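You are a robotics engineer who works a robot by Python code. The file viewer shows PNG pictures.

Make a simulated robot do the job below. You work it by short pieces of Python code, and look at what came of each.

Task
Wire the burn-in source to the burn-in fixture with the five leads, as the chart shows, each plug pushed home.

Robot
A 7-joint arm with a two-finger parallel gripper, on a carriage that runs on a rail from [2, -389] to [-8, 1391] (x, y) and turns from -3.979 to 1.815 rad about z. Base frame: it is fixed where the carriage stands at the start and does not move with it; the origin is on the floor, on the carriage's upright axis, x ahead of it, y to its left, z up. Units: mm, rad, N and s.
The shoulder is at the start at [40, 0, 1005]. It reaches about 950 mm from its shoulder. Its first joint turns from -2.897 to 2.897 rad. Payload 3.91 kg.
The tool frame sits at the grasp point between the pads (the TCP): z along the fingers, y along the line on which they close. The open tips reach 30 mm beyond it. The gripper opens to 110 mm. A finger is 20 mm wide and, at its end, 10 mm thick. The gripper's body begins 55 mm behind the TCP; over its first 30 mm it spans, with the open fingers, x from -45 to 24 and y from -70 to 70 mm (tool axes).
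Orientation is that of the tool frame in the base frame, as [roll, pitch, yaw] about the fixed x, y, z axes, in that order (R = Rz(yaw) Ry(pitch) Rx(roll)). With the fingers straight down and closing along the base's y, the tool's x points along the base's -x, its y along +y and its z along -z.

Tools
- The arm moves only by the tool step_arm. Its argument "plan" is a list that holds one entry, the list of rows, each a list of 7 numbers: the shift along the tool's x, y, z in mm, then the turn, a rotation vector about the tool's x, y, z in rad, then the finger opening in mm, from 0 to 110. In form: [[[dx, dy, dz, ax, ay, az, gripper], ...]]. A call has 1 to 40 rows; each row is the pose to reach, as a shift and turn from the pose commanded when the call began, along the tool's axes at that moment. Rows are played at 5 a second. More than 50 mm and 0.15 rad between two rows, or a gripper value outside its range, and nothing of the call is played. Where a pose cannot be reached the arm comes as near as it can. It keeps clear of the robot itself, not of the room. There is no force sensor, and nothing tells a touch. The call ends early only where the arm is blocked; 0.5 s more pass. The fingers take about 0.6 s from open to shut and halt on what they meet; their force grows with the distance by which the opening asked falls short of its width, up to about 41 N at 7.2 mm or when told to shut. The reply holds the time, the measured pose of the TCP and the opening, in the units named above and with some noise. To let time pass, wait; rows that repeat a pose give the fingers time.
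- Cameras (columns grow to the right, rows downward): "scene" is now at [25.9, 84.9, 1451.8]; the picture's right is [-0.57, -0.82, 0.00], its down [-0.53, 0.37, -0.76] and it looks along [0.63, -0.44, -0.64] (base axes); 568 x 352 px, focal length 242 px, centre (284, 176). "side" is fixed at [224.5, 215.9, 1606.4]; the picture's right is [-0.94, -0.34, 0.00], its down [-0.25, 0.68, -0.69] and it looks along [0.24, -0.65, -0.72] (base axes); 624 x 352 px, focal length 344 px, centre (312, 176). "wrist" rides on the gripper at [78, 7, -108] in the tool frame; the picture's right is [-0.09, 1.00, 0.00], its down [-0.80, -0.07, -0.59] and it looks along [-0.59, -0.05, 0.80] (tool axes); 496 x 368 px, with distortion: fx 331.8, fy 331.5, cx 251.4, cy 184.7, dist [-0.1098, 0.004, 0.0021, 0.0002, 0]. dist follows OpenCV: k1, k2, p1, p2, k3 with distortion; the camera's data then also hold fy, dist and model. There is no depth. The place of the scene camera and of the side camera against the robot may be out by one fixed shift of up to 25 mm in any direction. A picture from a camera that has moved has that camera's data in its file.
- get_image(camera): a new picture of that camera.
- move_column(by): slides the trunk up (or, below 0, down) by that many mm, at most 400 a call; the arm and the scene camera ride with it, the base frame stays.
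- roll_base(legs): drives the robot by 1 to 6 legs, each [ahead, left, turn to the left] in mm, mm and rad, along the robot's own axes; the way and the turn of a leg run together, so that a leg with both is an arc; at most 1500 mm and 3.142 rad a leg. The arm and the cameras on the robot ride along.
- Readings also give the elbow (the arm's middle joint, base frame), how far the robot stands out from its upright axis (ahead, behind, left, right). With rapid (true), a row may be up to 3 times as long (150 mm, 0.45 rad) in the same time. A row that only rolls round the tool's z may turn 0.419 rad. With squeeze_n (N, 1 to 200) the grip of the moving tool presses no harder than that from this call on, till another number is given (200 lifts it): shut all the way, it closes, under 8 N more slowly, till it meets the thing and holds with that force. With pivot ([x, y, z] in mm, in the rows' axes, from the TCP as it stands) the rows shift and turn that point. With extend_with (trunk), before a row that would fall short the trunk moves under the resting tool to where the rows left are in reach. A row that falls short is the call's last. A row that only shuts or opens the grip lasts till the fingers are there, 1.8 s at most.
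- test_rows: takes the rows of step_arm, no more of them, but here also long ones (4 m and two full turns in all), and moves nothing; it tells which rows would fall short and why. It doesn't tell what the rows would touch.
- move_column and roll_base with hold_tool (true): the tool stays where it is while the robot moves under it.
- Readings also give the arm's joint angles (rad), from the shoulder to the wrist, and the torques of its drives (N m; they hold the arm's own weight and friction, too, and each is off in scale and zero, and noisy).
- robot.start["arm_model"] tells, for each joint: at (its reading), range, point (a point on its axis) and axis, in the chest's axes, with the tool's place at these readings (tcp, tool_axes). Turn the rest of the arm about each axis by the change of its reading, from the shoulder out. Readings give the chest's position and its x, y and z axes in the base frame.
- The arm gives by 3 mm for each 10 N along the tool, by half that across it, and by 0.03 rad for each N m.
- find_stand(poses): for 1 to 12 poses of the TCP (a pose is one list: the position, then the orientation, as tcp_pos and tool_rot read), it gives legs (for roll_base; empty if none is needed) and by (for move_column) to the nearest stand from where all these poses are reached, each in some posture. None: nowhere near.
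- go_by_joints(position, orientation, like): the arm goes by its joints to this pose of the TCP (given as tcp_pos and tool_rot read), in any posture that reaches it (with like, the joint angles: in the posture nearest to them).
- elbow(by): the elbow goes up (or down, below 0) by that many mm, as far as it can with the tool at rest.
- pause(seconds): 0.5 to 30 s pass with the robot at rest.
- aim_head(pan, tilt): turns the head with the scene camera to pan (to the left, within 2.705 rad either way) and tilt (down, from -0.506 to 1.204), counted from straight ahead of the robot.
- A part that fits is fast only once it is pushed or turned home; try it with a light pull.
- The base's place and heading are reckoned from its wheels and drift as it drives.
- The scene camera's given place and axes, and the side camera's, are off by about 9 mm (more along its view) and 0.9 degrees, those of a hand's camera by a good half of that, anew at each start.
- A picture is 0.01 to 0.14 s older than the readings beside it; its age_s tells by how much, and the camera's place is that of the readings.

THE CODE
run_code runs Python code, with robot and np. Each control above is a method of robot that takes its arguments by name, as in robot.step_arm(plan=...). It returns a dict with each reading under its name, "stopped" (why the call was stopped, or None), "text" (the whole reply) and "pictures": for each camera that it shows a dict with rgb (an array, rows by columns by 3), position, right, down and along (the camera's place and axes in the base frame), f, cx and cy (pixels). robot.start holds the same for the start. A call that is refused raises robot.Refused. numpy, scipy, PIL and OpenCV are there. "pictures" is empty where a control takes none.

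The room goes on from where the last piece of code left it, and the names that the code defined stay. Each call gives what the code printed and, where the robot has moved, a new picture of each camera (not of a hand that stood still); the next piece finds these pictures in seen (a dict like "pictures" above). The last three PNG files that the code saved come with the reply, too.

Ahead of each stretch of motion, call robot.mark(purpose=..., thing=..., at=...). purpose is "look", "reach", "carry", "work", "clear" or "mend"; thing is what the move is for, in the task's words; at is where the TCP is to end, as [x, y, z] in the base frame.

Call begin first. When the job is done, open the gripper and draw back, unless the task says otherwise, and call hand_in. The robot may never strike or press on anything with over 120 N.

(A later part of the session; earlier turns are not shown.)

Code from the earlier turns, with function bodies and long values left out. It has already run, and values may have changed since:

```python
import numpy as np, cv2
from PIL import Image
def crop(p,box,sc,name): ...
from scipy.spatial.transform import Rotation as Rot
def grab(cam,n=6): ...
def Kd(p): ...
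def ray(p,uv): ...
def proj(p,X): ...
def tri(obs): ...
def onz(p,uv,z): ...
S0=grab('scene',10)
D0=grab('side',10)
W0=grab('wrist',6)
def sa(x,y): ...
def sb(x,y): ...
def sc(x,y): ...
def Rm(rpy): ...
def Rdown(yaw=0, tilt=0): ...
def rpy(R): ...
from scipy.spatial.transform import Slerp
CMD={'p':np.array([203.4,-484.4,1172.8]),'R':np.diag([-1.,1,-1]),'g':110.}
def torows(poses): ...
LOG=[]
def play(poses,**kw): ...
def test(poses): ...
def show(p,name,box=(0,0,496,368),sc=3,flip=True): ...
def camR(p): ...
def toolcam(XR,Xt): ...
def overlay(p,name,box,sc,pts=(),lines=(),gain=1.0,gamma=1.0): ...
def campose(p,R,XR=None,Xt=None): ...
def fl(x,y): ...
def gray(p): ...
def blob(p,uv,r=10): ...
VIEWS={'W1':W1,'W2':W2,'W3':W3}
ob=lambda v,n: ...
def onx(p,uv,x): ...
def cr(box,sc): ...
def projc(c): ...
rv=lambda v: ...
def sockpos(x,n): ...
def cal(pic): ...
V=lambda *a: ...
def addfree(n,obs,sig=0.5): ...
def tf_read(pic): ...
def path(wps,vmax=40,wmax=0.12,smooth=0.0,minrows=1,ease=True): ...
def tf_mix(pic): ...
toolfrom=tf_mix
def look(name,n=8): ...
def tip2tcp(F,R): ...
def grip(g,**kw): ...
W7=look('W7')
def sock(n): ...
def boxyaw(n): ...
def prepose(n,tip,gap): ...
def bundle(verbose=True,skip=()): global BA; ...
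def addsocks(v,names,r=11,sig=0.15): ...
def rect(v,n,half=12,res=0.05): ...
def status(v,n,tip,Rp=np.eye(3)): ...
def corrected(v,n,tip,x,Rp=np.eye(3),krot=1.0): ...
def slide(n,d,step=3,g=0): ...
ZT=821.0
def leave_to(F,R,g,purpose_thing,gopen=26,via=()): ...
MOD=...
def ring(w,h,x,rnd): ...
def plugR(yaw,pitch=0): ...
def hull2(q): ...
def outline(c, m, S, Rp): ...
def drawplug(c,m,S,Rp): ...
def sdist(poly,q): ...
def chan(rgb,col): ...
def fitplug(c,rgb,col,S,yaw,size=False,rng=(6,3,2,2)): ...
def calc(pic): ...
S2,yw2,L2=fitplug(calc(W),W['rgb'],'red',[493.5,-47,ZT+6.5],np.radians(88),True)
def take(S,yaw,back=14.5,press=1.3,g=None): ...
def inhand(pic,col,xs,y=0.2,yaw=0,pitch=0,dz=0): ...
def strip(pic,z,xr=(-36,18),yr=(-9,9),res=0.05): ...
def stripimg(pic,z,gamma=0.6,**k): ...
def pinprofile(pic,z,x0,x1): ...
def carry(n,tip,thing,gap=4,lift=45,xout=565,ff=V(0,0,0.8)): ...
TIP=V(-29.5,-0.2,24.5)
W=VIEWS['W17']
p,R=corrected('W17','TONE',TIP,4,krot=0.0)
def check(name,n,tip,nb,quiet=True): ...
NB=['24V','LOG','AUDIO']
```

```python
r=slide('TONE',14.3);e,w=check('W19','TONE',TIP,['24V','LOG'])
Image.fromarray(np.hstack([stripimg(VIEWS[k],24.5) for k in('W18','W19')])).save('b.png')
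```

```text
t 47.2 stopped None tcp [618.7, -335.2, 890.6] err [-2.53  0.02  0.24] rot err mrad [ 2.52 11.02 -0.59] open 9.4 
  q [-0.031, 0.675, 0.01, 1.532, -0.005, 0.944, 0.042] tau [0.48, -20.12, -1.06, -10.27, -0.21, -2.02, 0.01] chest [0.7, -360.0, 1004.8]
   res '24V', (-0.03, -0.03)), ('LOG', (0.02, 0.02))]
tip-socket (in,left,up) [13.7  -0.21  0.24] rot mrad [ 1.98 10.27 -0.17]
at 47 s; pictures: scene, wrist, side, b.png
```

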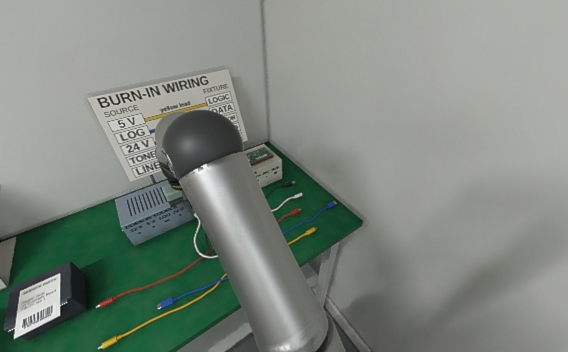

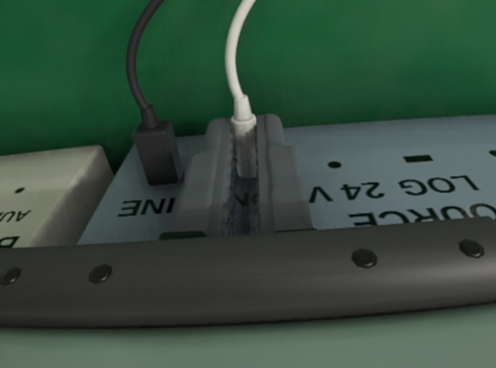

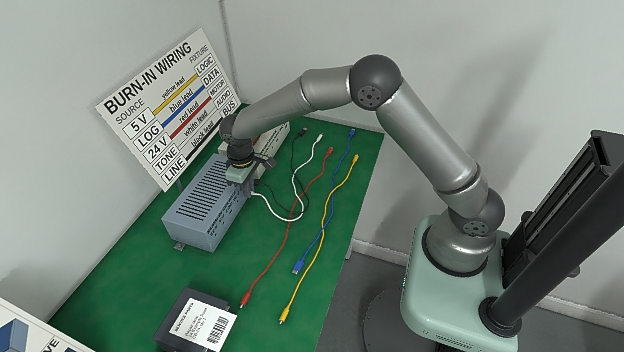

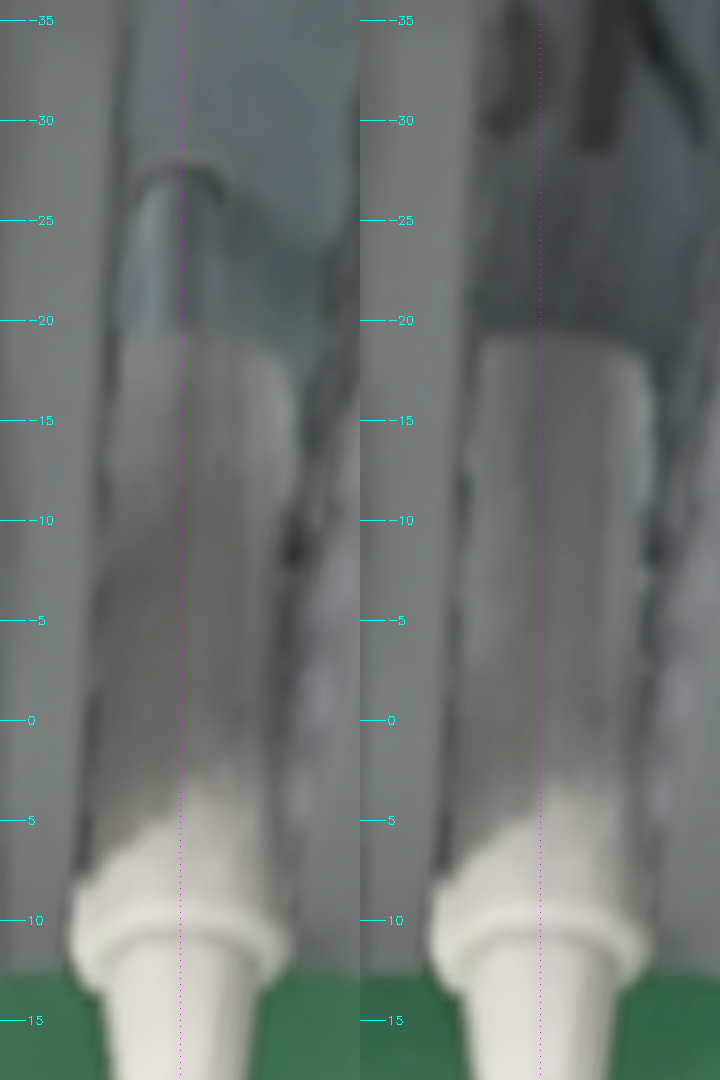

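```python
def pull(n,target=0.75):
    t6=LOG[-1]['joint torques'][5];return slide(n,-(target-t6)/0.68,2)
r=pull('TONE');e,w=check('W20','TONE',TIP,['24V','LOG'])
```

```text
t 47.9 stopped None tcp [618.6, -335.1, 890.4] err [1.45 0.15 0.04] rot err mrad [1.59 0.01 0.43] open 9.4 
  q [-0.031, 0.67, 0.01, 1.543, -0.007, 0.932, 0.042] tau [-0.46, -20.18, -1.21, -7.13, -0.24, -0.17, 0.08] chest [1.2, -360.0, 1004.8]
   res '24V', (0.01, -0.06)), ('LOG', (-0.01, 0.05))]
tip-socket (in,left,up) [13.76 -0.26  0.54] rot mrad [ 1.43  0.13 -0.24]
at 48 s; pictures: scene, wrist, side
```

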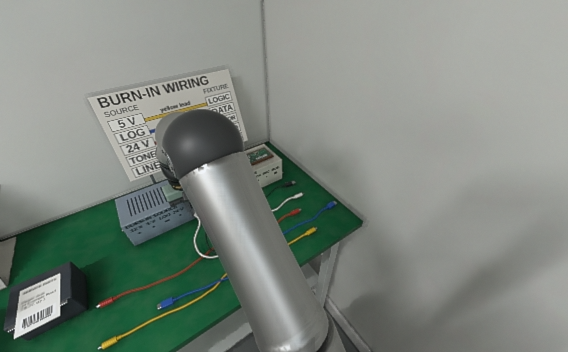

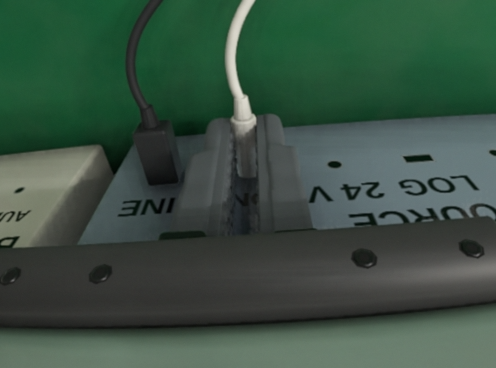

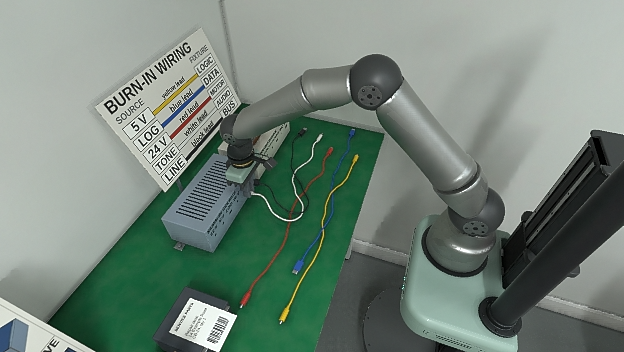

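```python
def cmddepth(n,tip): return (rv([0,0,boxyaw(n)]).T@(CMD['p']+CMD['R']@tip-sock(n)))[0]
print(cmddepth('TONE',TIP))
r=slide('TONE',-1.3,2);e,w=check('W21','TONE',TIP,['24V','LOG'])
D=grab('side',4);overlay(D,'a.png',(200,110,380,335),5,gamma=0.8)
```

```text
12.696682685654084
t 48.2 stopped None tcp [618.5, -335.1, 890.3] err [ 2.65  0.16 -0.06] rot err mrad [ 1.6  -1.99 -2.57] open 9.4 
  q [-0.033, 0.667, 0.01, 1.546, -0.007, 0.927, 0.042] tau [0.11, -19.2, -1.14, -5.37, -0.18, 0.91, -0.04] chest [2.7, -361.4, 1004.4]
   res '24V', (-0.02, -0.03)), ('LOG', (0.0, 0.03))]
tip-socket (in,left,up) [13.75 -0.22  0.51] rot mrad [ 1.17 -2.66 -1.19]
at 48 s; pictures: scene, wrist, side, a.png
```

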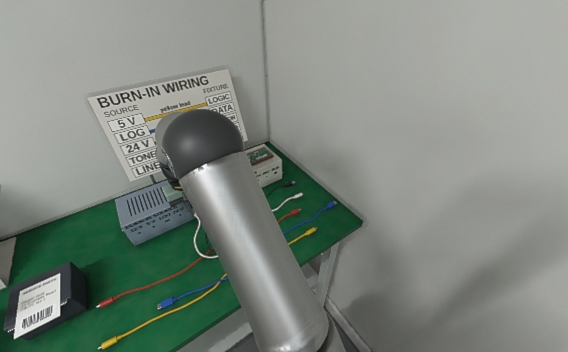

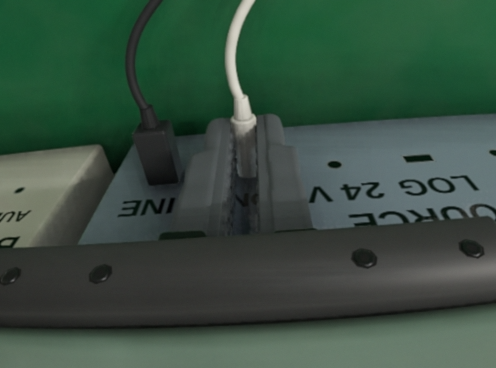

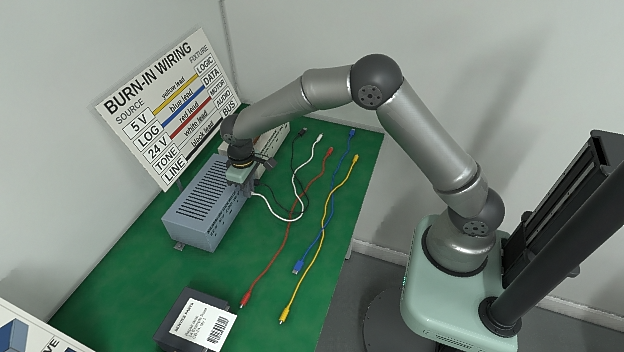

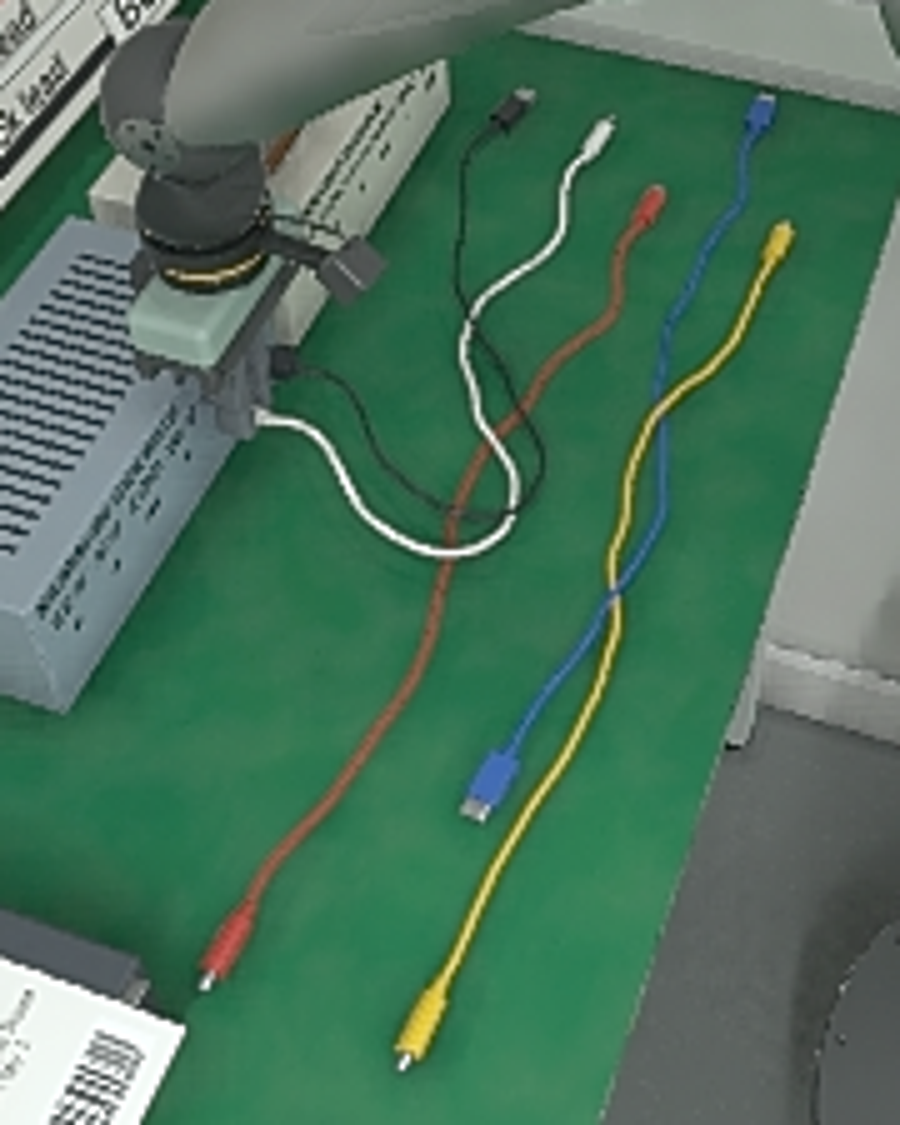

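```python
a=overlay(S0,None,(160,190,250,270),9,gamma=0.7);b=overlay(D0,None,(145,272,255,352),9,gamma=0.7)
Image.fromarray(np.hstack([a,b])).save('a.png')
print(onz(BA['cams']['W4'],(257,186),ZT))
```

```text
[610.48 -22.5  821.  ]
at 48 s; pictures: a.png
```

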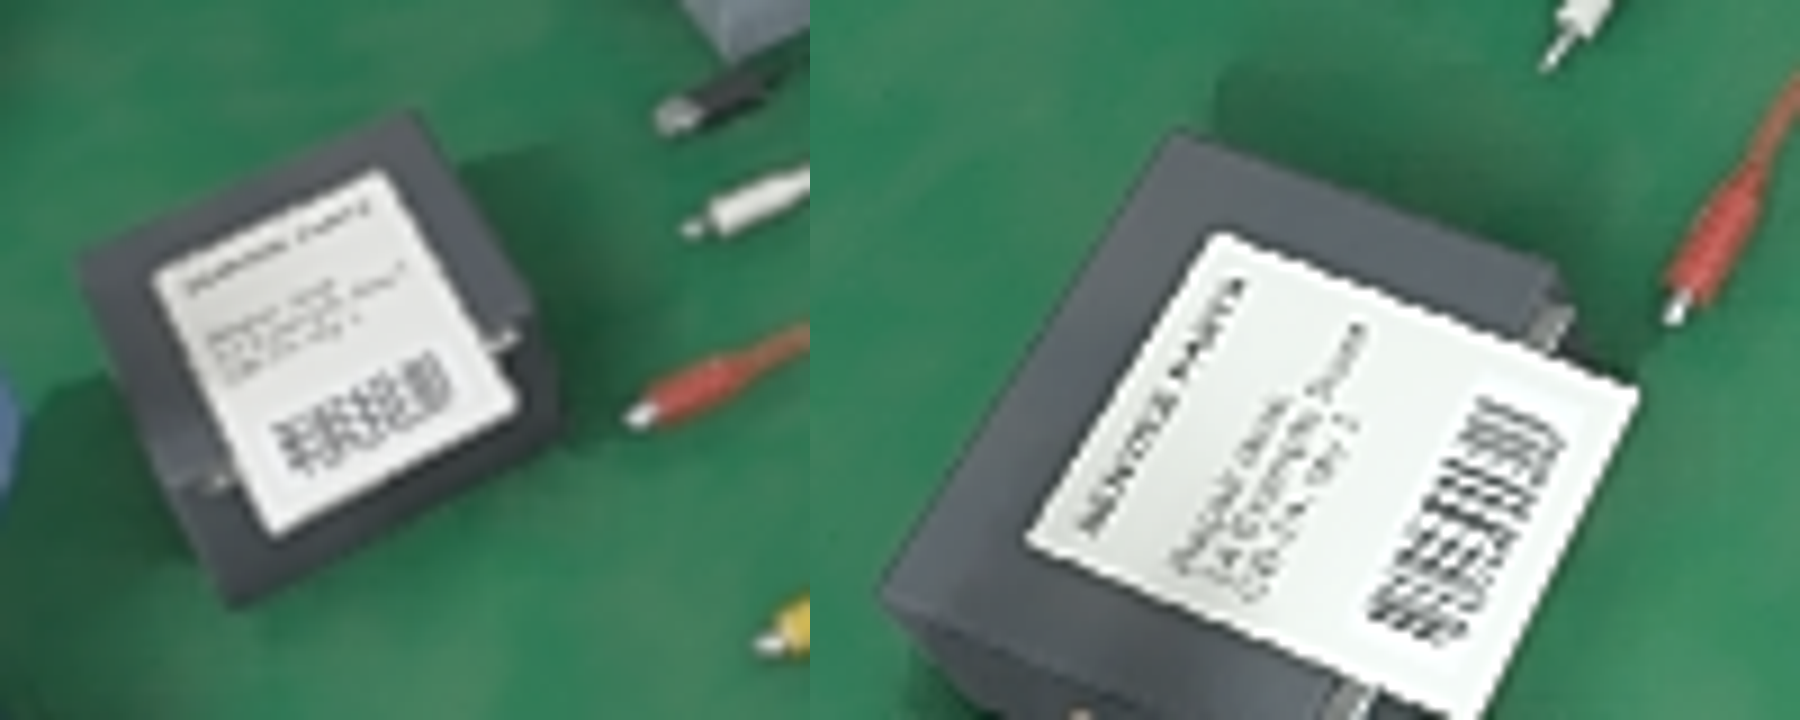

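```python
fs_=cr((160,190),9);fd_=cr((145,272),9)
for nm,a,b in(('top far R',(410,108),(1178,128)),('top near R',(530,290),(1552,268)),('label farR',(380,170),(1218,232)),('label nearR',(520,405),(1640,392)),('label farL',(152,272),(1025,540))):
    print(nm,*tri([(S0,fs_(*a)),(D0,fd_(b[0]-810,b[1]))]))
print('bottom near R',onz(S0,fs_(565,425),826))
```

```text
top far R [600.79 -13.79 901.53] [0.6, 0.6]
top near R [497.66 -14.11 905.23] [1.6, 1.6]
label farR [575.36   5.82 904.76] [0.8, 0.8]
label nearR [467.5    2.88 894.49] [0.0, 0.0]
label farL [574.22  80.85 905.71] [0.0, 0.0]
bottom near R [505.12 -16.53 826.  ]
at 48 s; pictures: none, as the robot has not moved
```

```python
def ony(p,uv,y):
    o,v=ray(p,uv);return o+v*(y-o[1])/v[1]
overlay(D0,'a.png',(400,30,470,140),10,gamma=0.7)
f=cr((300,0),3)
tipc=ony(D0,f(362,391),-484+65);print('finger tip',tipc)
for nm,q,y in(('module bottom out',(337,237),-484+18),('module bottom in',(362,240),-484+18),('module top',(348,180),-484+18),('rail',(361,276),-484+51),('rail2',(428,289),-484+51),('housing bottom',(367,250),-484+70)):
    print(nm,ony(D0,f(*q),y)-tipc*V(1,0,1))
```

```text
finger tip [ 205.66 -419.   1133.99]
module bottom out [  43.88 -466.     89.79]
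module bottom in [  26.83 -466.     90.9 ]
module top [  45.4  -466.    132.28]
rail [  21.21 -433.     83.01]
rail2 [ -23.18 -433.     82.68]
housing bottom [  21.62 -414.    113.69]
at 48 s; pictures: a.png
```

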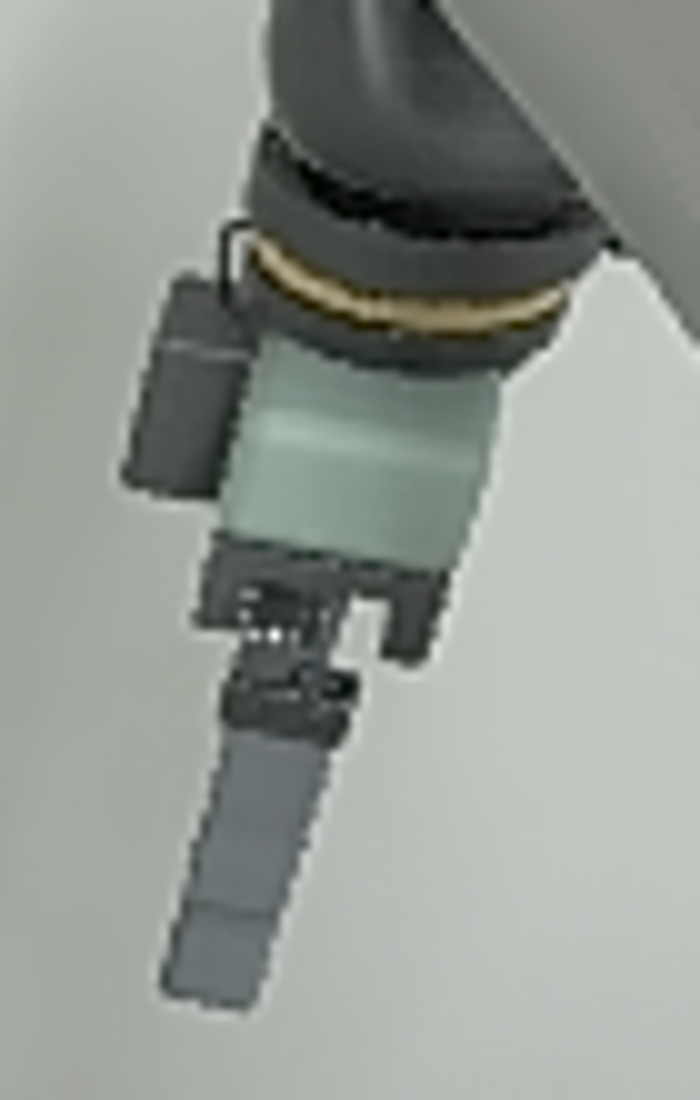

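```python
def above(S,yaw,h=18,back=15): return [S[0]-back*np.cos(yaw),S[1]-back*np.sin(yaw),ZT+h],Rdown(yaw)
r=leave_to(*above(S2,yw2),26,"red lead's left plug",gopen=22)
W=look('W22');S,yw,L=fitplug(calc(W),W['rgb'],'red',[S2[0],S2[1],ZT+6],yw2,True)
overlay(W,'a.png',(0,0,496,260),3,lines=L,gamma=0.8)
```

```text
t 48.8 stopped None tcp [616.4, -335.9, 887.8] err [ 0.55 -0.64 -2.56] rot err mrad [ 5.57  4.03 -4.58] open 22.4 
  q [-0.028, 0.668, 0.012, 1.548, -0.002, 0.929, 0.037] tau [-0.49, -20.39, -0.6, -7.81, -0.09, 0.13, 0.02] chest [2.5, -361.4, 1004.4]
t 53.0 stopped None tcp [494.2, -62.9, 868.3] err [ 1.2   1.06 -0.7 ] rot err mrad [3.2  4.46 0.72] open 26.4 
  q [-0.297, 0.656, 0.384, 1.7, -0.302, 0.846, -0.714] tau [-0.41, -19.75, 1.51, -6.8, -0.09, 0.01, 0.02] chest [2.6, -361.4, 1004.4]
red shoulder [493.4  -47.64 827.  ] yaw 87.22 w 11.78 L 27.64 n 138 med res 0.11
at 53 s; pictures: scene, wrist, side, a.png
```

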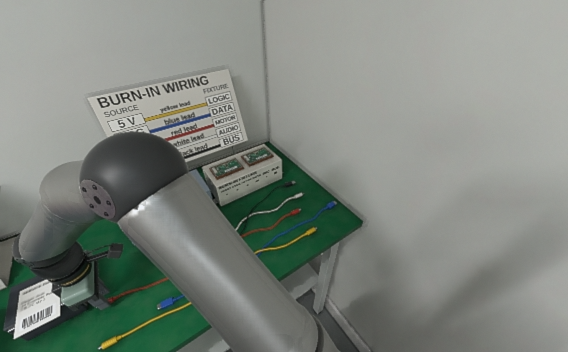

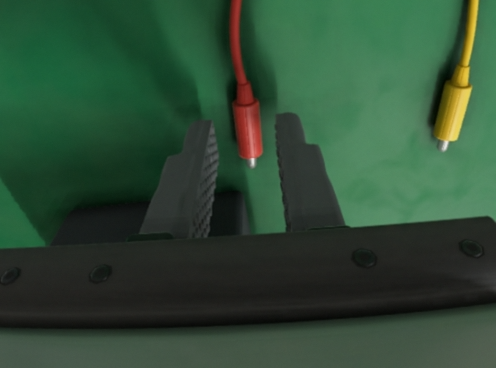

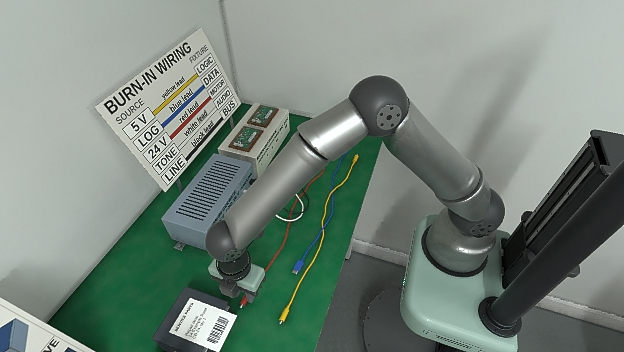

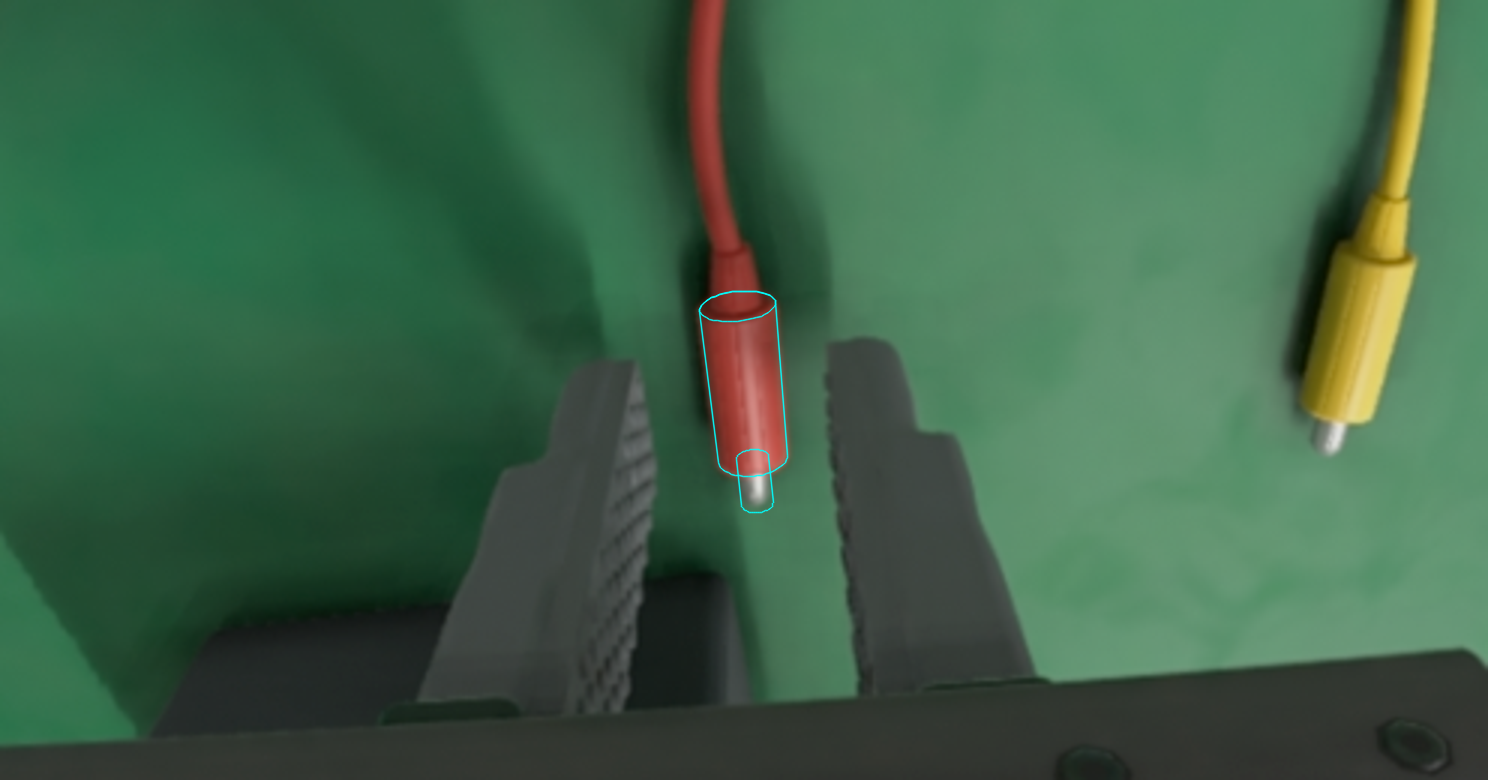

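```python
MOD['red'].update(L=27.8)
SY,ywY,_=fitplug(calc(W),W['rgb'],'yellow',[391,-47,ZT+6],np.radians(88),True)
r=take(S,yw,back=15)
W=look('W23');L,TIP=inhand(W,'red',-15,y=0)
pinprofile(W,24,-23.5,-21)
a=overlay(W,None,(215,95,285,203),10,lines=L)
Image.fromarray(np.hstack([a,stripimg(W,24)])).save('a.png')
```

```text
yellow shoulder [392.8  -45.13 827.  ] yaw 87.13 w 12.22 L 27.22 n 103 med res 0.08
t 53.9 stopped None tcp [493.4, -63.8, 850.1] err [ 0.73 -1.17  0.4 ] rot err mrad [ 5.12  2.34 -2.64] open 26.4 
  q [-0.307, 0.684, 0.37, 1.709, -0.314, 0.808, -0.695] tau [-1.12, -18.43, 1.38, -5.74, -0.09, -0.15, 0.06] chest [2.4, -361.5, 1004.5]
t 54.5 stopped None tcp [493.6, -63.8, 850.3] err [ 0.93 -1.17  0.6 ] rot err mrad [ 5.02  0.34 -2.65] open 11.1 
  q [-0.309, 0.682, 0.368, 1.709, -0.316, 0.808, -0.693] tau [-0.27, -17.7, 1.47, -5.96, -0.05, 0.02, -0.01] chest [2.4, -361.5, 1004.4]
3.8 [50. 83. 60.] 27.5
3.4 [51. 90. 64.] 32.1
3.0 [53. 92. 66.] 33.1
2.6 [64. 98. 74.] 29.7
2.2 [ 78. 104.  84.] 23.2
1.8 [ 87. 105.  90.] 16.8
1.4 [105. 116. 105.] 11.1
1.0 [137. 143. 135.] 7.3
0.6 [165. 169. 163.] 5.2
0.2 [165. 167. 161.] 4.2
-0.2 [134. 137. 131.] 4.1
-0.6 [105. 108. 102.] 4.5
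-1.0 [83. 87. 80.] 5.5
-1.4 [66. 72. 65.] 6.6
-1.8 [56. 65. 56.] 8.5
-2.2 [53. 66. 55.] 11.8
-2.6 [49. 68. 54.] 16.3
-3.0 [41. 66. 48.] 21.0
-3.4 [34. 64. 44.] 24.6
-3.8 [31. 64. 42.] 26.8
at 55 s; pictures: scene, wrist, side, a.png
```

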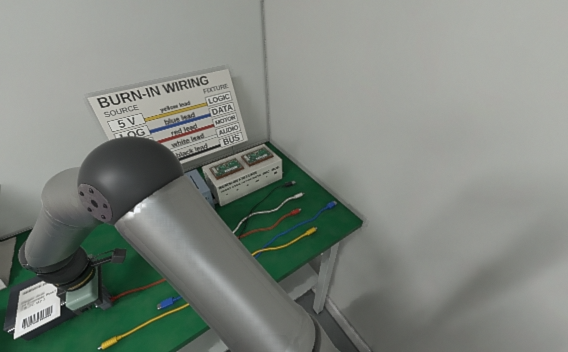

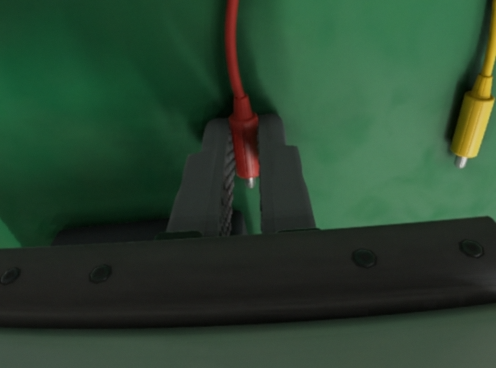

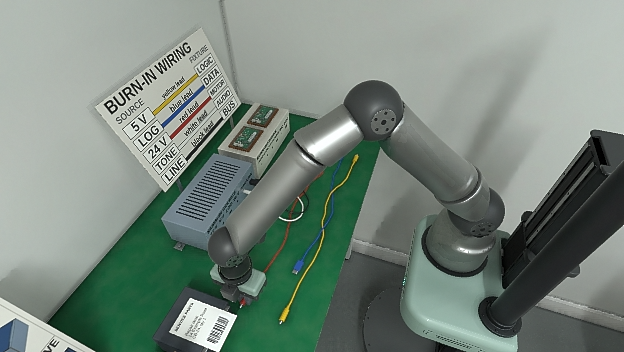

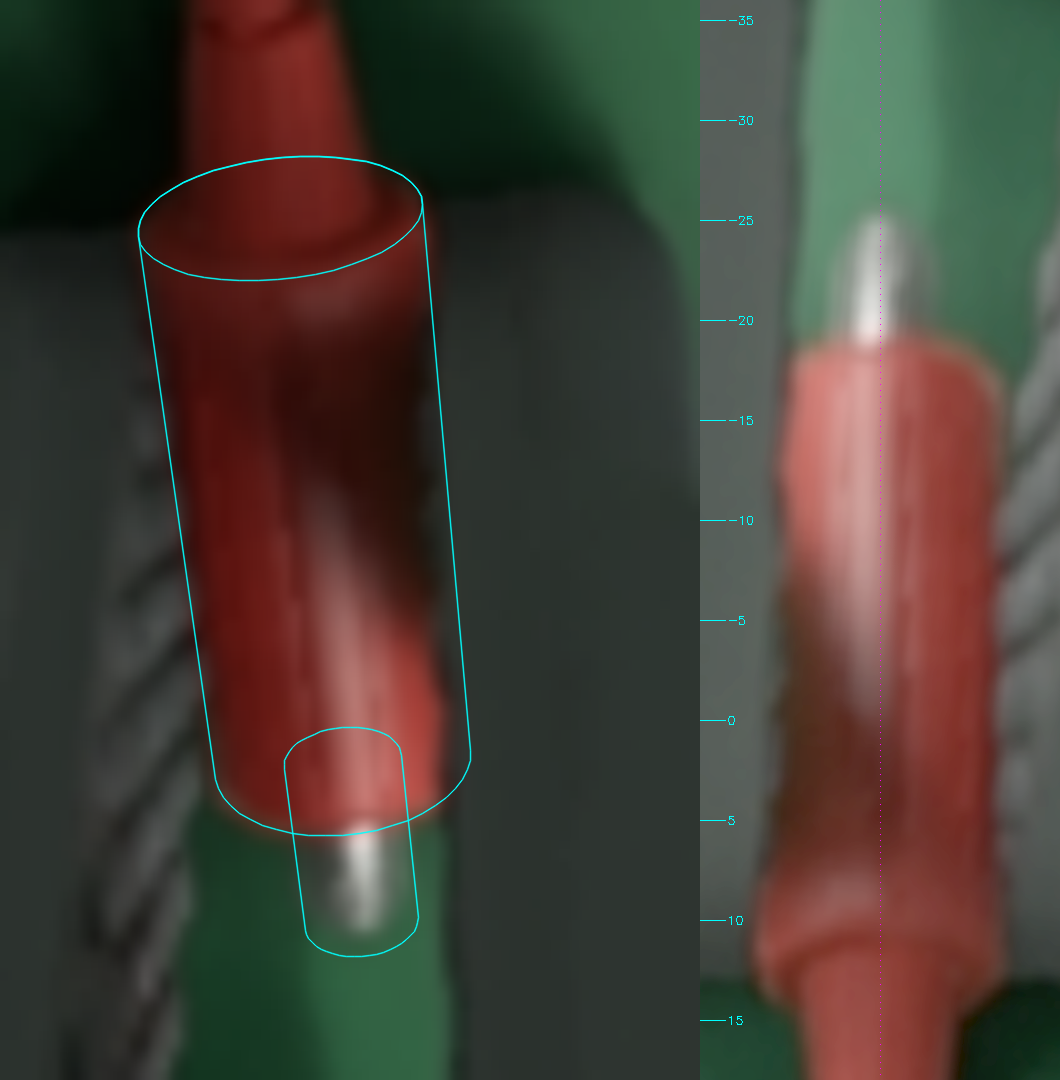

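```python
TIP=V(-24.8,-0.25,24.0)
r=carry('24V',TIP,"red lead's plug to 24 V",ff=V(0,0,0.9))
e,w=check('W24','24V',TIP,['LOG','5V','12V'],False)
W=VIEWS['W24'];show(W,'a.png',sc=2);Image.fromarray(np.hstack([stripimg(VIEWS['W23'],24),stripimg(W,24)])).save('b.png')
```

```text
t 59.2 stopped None tcp [605.1, -295.0, 888.6] err [ 0.22  0.07 -1.22] rot err mrad [ 1.61 -1.98  3.92] open 11.1 
  q [-0.108, 0.646, 0.007, 1.59, -0.003, 0.904, 0.108] tau [-0.13, -20.58, -0.66, -7.13, -0.1, -0.07, -0.02] chest [2.6, -361.4, 1004.4]
   LOG [330.88 187.42] [-0.41 -0.4 ] 159.2
   5V [411.15 181.65] [-0.63 -0.44] 70.6
  no 12V [487.15 176.7 ]
cost 58.5 dof 168 Xt [  72.13    8.66 -103.92] +- [0.49 0.18 0.42] rot [-2.97 -8.23  0.71] gap 0.81
src [ 633.53 -275.1   864.9 ] 7.7 fix [ 635.78 -555.04  864.91] 9.0 pitch 40.005 0.042
W24 [-0.04  0.12  0.37] [ 0.27 -0.04 -0.06] [('LOG', (-0.03, -0.02)), ('5V', (0.03, 0.02))]

tip-socket (in,left,up) [-3.5   0.82 -0.2 ] rot mrad [ 1.87 -2.56  4.42]
at 59 s; pictures: scene, wrist, side, a.png, b.png
```

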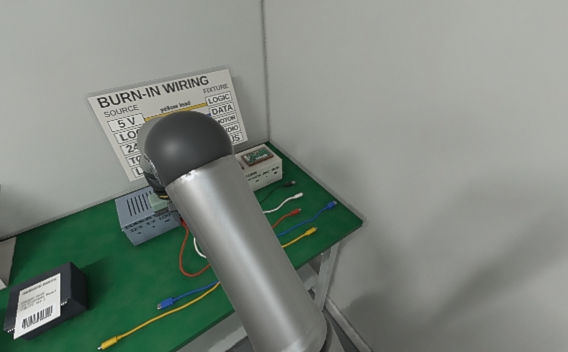

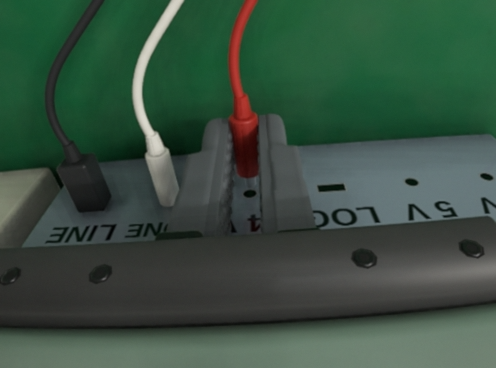

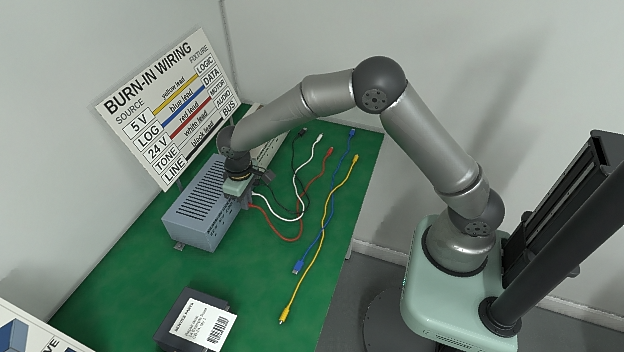

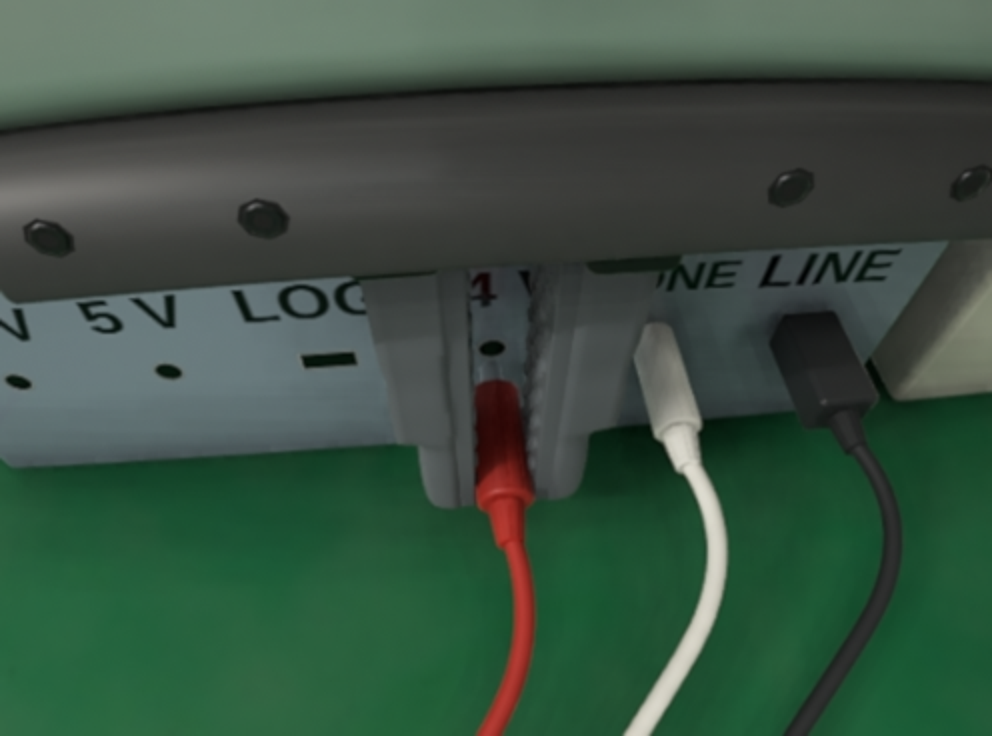

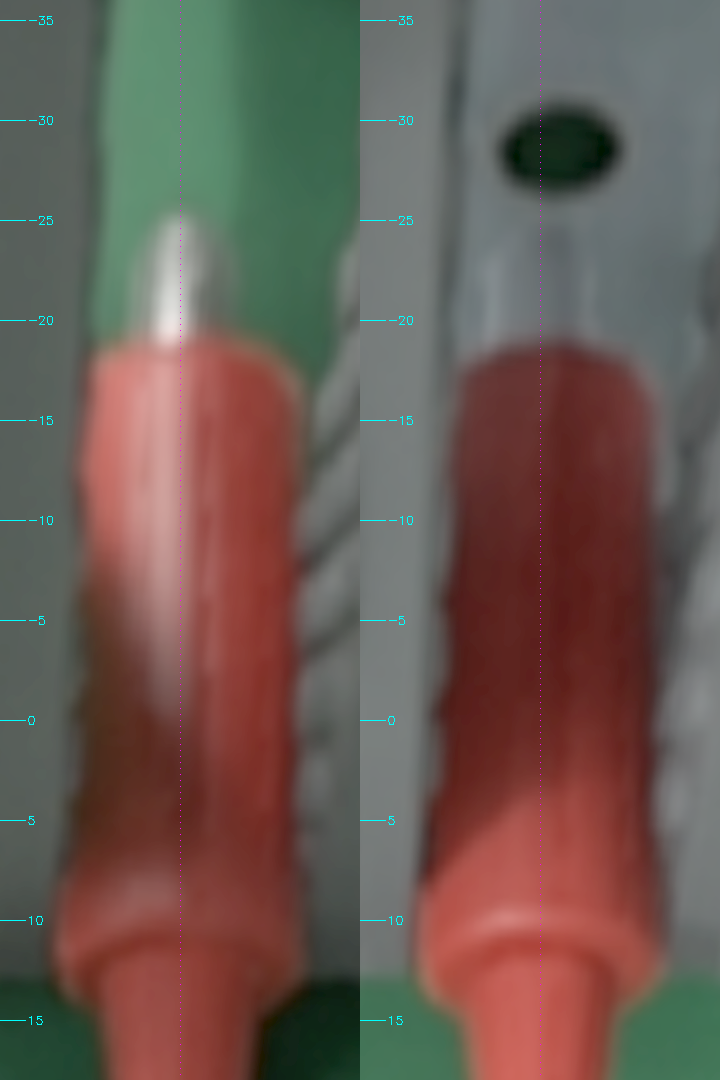

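```python
addsocks('W24',['24V'],r=8);addsocks('W24',['12V'],r=8);bundle()
def enter(v,n,tip,thing,d=3.5,krot=0.0,**kw):
    p1,R=corrected(v,n,tip,-1.8,krot=krot,**kw);Rb=rv([0,0,boxyaw(n)])
    robot.mark(purpose="work",thing=thing,at=list(p1+Rb@V(12,0,0)))
    return play([(p1,R,0)]+[(p1+Rb@V((d+1.8)*k/3,0,0),R,0) for k in(1,2,3)])
r=enter('W24','24V',TIP,"red lead's plug into 24 V")
e,w=check('W25','24V',TIP,['LOG','5V'])
Image.fromarray(np.hstack([stripimg(VIEWS[k],24) for k in('W24','W25')])).save('b.png')
```

```text
24V [249.47 193.25] [ 0.08 -0.34] 69.6
   12V [486.25 176.35] [-0.85 -0.32] 60.0
cost 59.7 dof 172 Xt [  72.12    8.67 -103.93] +- [0.49 0.18 0.42] rot [-2.94 -8.2   0.75] gap 0.81
src [ 633.54 -275.09  864.88] 7.7 fix [ 635.78 -555.04  864.9 ] 9.0 pitch 40.005 0.042
W24 [-0.23  0.02  0.59] [ 0.21 -0.05 -0.1 ] [('LOG', (0.07, 0.01)), ('5V', (-0.02, 0.05)), ('24V', (-0.06, -0.03)), ('12V', (0.01, -0.03))]
tip-socket (in,left,up) [-3.71  0.72  0.03] rot mrad [ 1.81 -2.56  4.4 ]
t 60.4 stopped None tcp [610.4, -296.5, 888.9] err [-1.69 -0.77 -0.89] rot err mrad [ 1.61 -1.98  3.92] open 11.1 
  q [-0.105, 0.66, 0.005, 1.562, -0.003, 0.918, 0.106] tau [-0.43, -18.97, -0.63, -8.17, -0.04, -0.59, 0.0] chest [2.2, -361.5, 1004.4]
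   res 'LOG', (0.03, 0.0)), ('5V', (-0.02, 0.0))]
tip-socket (in,left,up) [ 2.32 -0.11  0.09] rot mrad [ 1.22 -3.18  3.5 ]
at 60 s; pictures: scene, wrist, side, b.png
```

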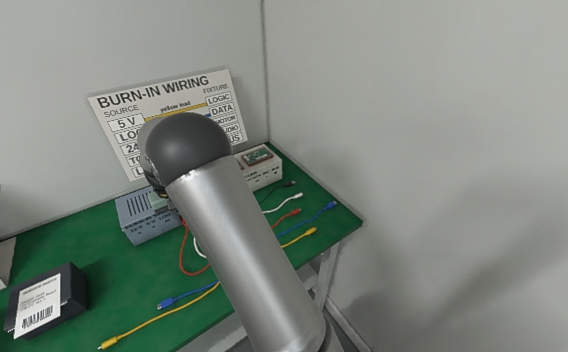

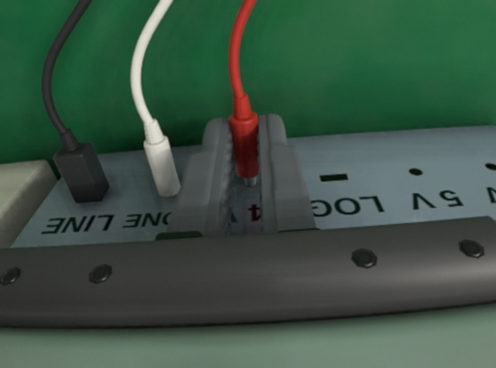

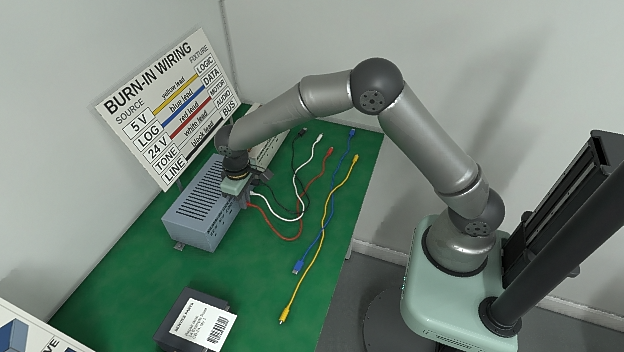

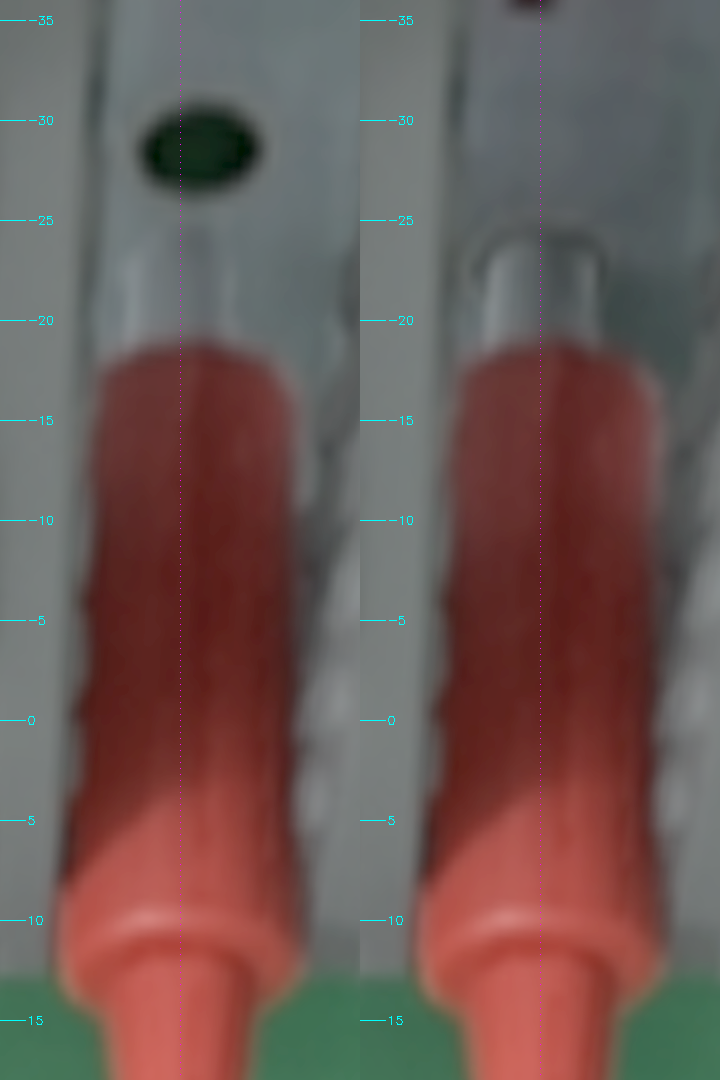

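```python
def home(tag,n,tip,depth,nb,z):
    slide(n,depth+4.5-cmddepth(n,tip));e,w=check(tag+'h',n,tip,nb)
    ims=[stripimg(VIEWS[tag+'h'],z)]
    if e[0]>depth-0.6:
        slide(n,e[0]-2.2-cmddepth(n,tip),2.5);e2,w=check(tag+'p',n,tip,nb);ims.append(stripimg(VIEWS[tag+'p'],z))
    Image.fromarray(np.hstack(ims)).save('b.png')
home('redL','24V',TIP,9.6,['LOG','5V'],24)
D=grab('side',4);overlay(D,'a.png',(200,110,380,335),5,gamma=0.8)
```

```text
t 61.5 stopped None tcp [617.8, -296.4, 889.3] err [-5.18 -0.76 -0.49] rot err mrad [ 0.49 13.   -0.08] open 11.1 
  q [-0.103, 0.688, 0.007, 1.511, -0.003, 0.956, 0.105] tau [0.03, -20.93, -1.15, -11.78, -0.22, -2.88, -0.04] chest [0.8, -361.2, 1005.4]
   res 'LOG', (-0.0, 0.0)), ('5V', (-0.0, -0.0))]
tip-socket (in,left,up) [ 9.88 -0.18  0.33] rot mrad [ 0.38 12.34  1.85]
t 62.3 stopped None tcp [617.4, -296.4, 889.0] err [ 0.83 -0.71 -0.79] rot err mrad [ 0.61 -2.    0.92] open 11.1 
  q [-0.105, 0.675, 0.005, 1.532, -0.003, 0.932, 0.105] tau [-0.16, -19.81, -1.04, -5.69, -0.2, 0.8, -0.01] chest [3.7, -361.2, 1005.7]
   res 'LOG', (0.01, -0.02)), ('5V', (-0.01, 0.02))]
tip-socket (in,left,up) [ 9.85 -0.21  0.52] rot mrad [ 0.96 -2.22  2.29]
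at 62 s; pictures: scene, wrist, side, b.png, a.png
```

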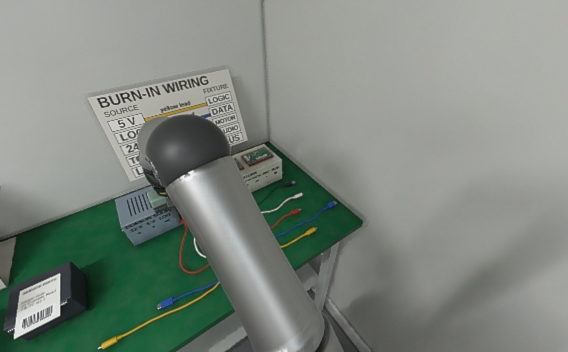

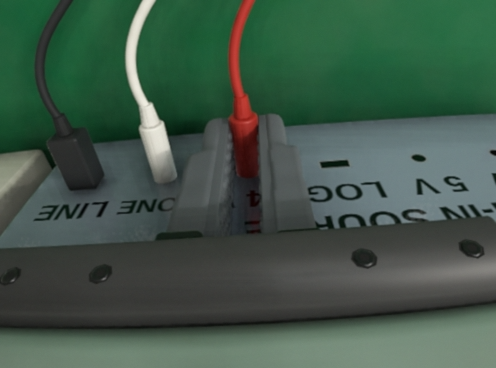

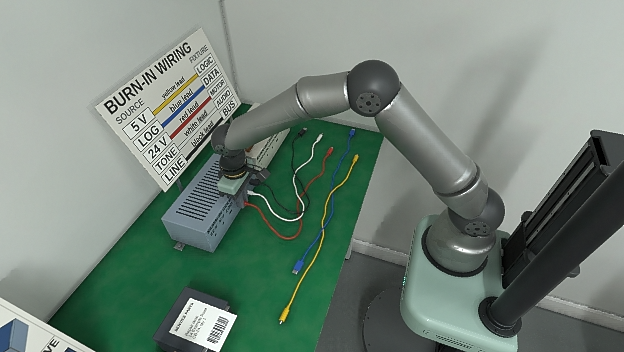

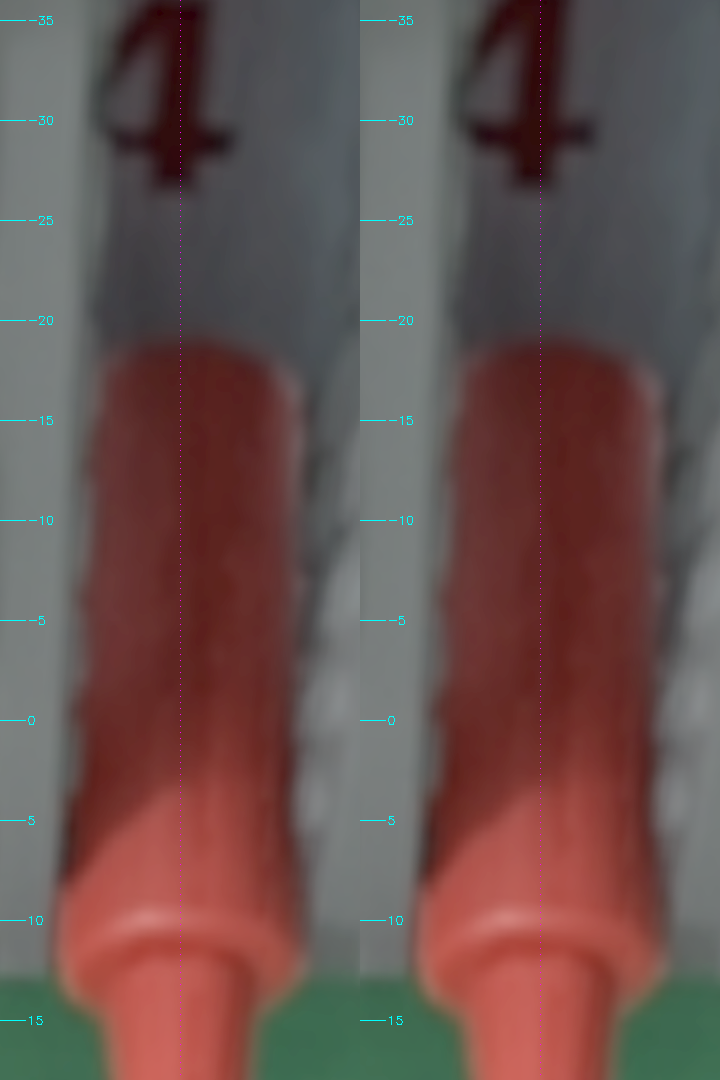

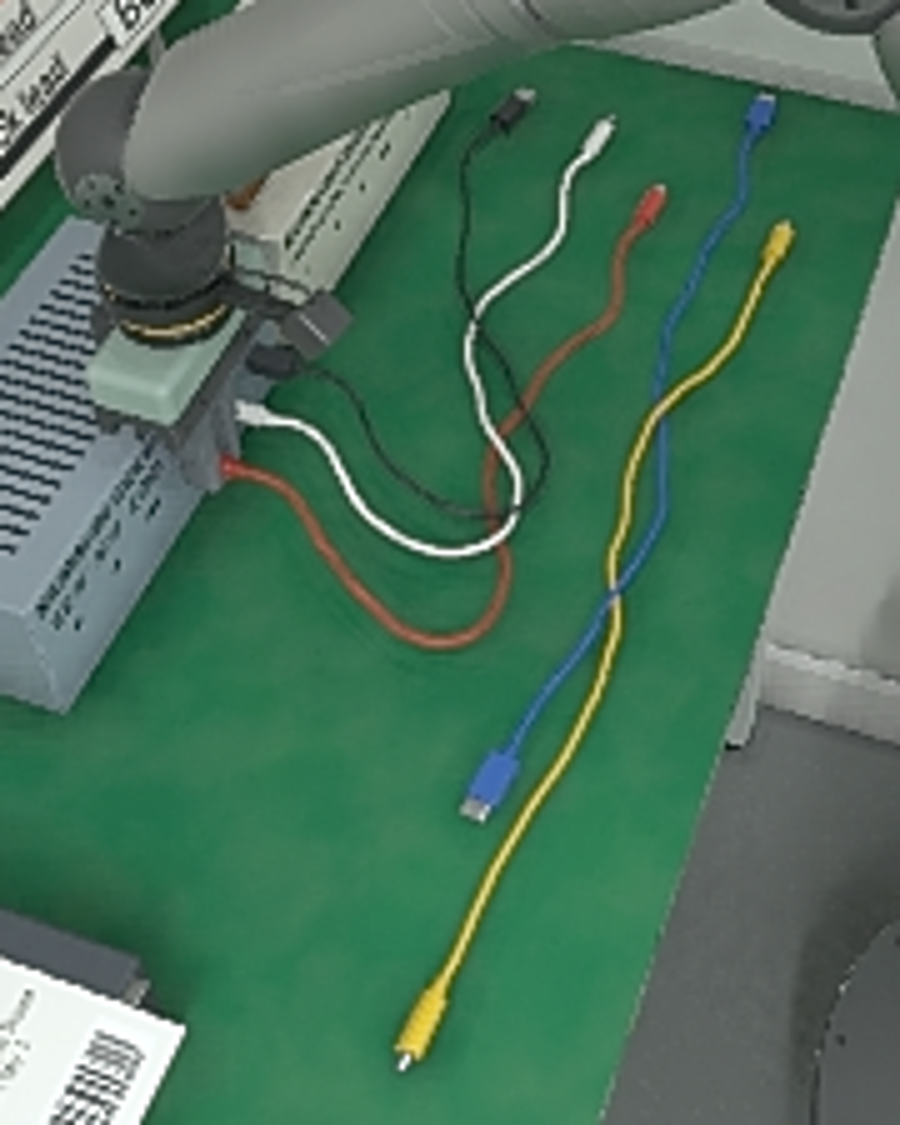

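```python
c0=campose(*toolfrom(W0),BA['XR'],BA['Xt'])
SB,ywB,L=fitplug(c0,W0['rgb'],'blue',[409,-175,ZT+4],np.radians(88),False,rng=(6,3,2))
print([onz(c0,sc(*q),ZT+6) for q in((522,425),(548,567),(480,646),(1342,420))])
if np.linalg.norm(SB[:2]-V(409,-175))>8 or abs(ywB-1.55)>0.2: SB,ywB=V(409,-175,ZT+4),np.radians(88)
r=leave_to(*above(SB,ywB,h=22,back=14),26,"blue lead's left plug",gopen=22)
W=look('W26');S,yw,L=fitplug(calc(W),W['rgb'],'blue',[SB[0],SB[1],ZT+4],ywB,True)
overlay(W,'a.png',(0,0,496,260),3,lines=L,gamma=0.8);overlay(W,'b.png',(205,70,295,190),9)
```

```text
blue shoulder [ 409.03 -171.55  825.  ] yaw 80.58 w 16.0 L 26.0 n 46 med res 0.19
[array([ 371.72, -616.78,  827.  ]), array([ 464.34, -622.98,  827.  ]), array([ 520.35, -678.01,  827.  ]), array([ 405.75, -183.59,  827.  ])]
t 62.9 stopped None tcp [616.9, -295.8, 887.2] err [ 0.33 -0.11 -2.59] rot err mrad [ 0.63 -4.    0.92] open 22.3 
  q [-0.103, 0.674, 0.005, 1.541, -0.003, 0.925, 0.105] tau [-0.32, -20.46, -0.62, -7.74, -0.08, 0.06, 0.01] chest [3.5, -361.2, 1005.7]
t 66.8 stopped None tcp [408.4, -186.0, 872.5] err [ 1.66 -0.64 -0.5 ] rot err mrad [ 2.56  3.22 -0.86] open 26.0 
  q [-0.14, 0.37, 0.349, 2.173, -0.206, 0.63, -0.768] tau [-0.47, -14.44, 0.5, -5.87, -0.11, -0.02, 0.05] chest [3.7, -361.2, 1005.7]
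blue shoulder [ 408.23 -172.66  825.  ] yaw 82.67 w 16.08 L 26.91 n 154 med res 0.11
at 67 s; pictures: scene, wrist, side, a.png, b.png
```

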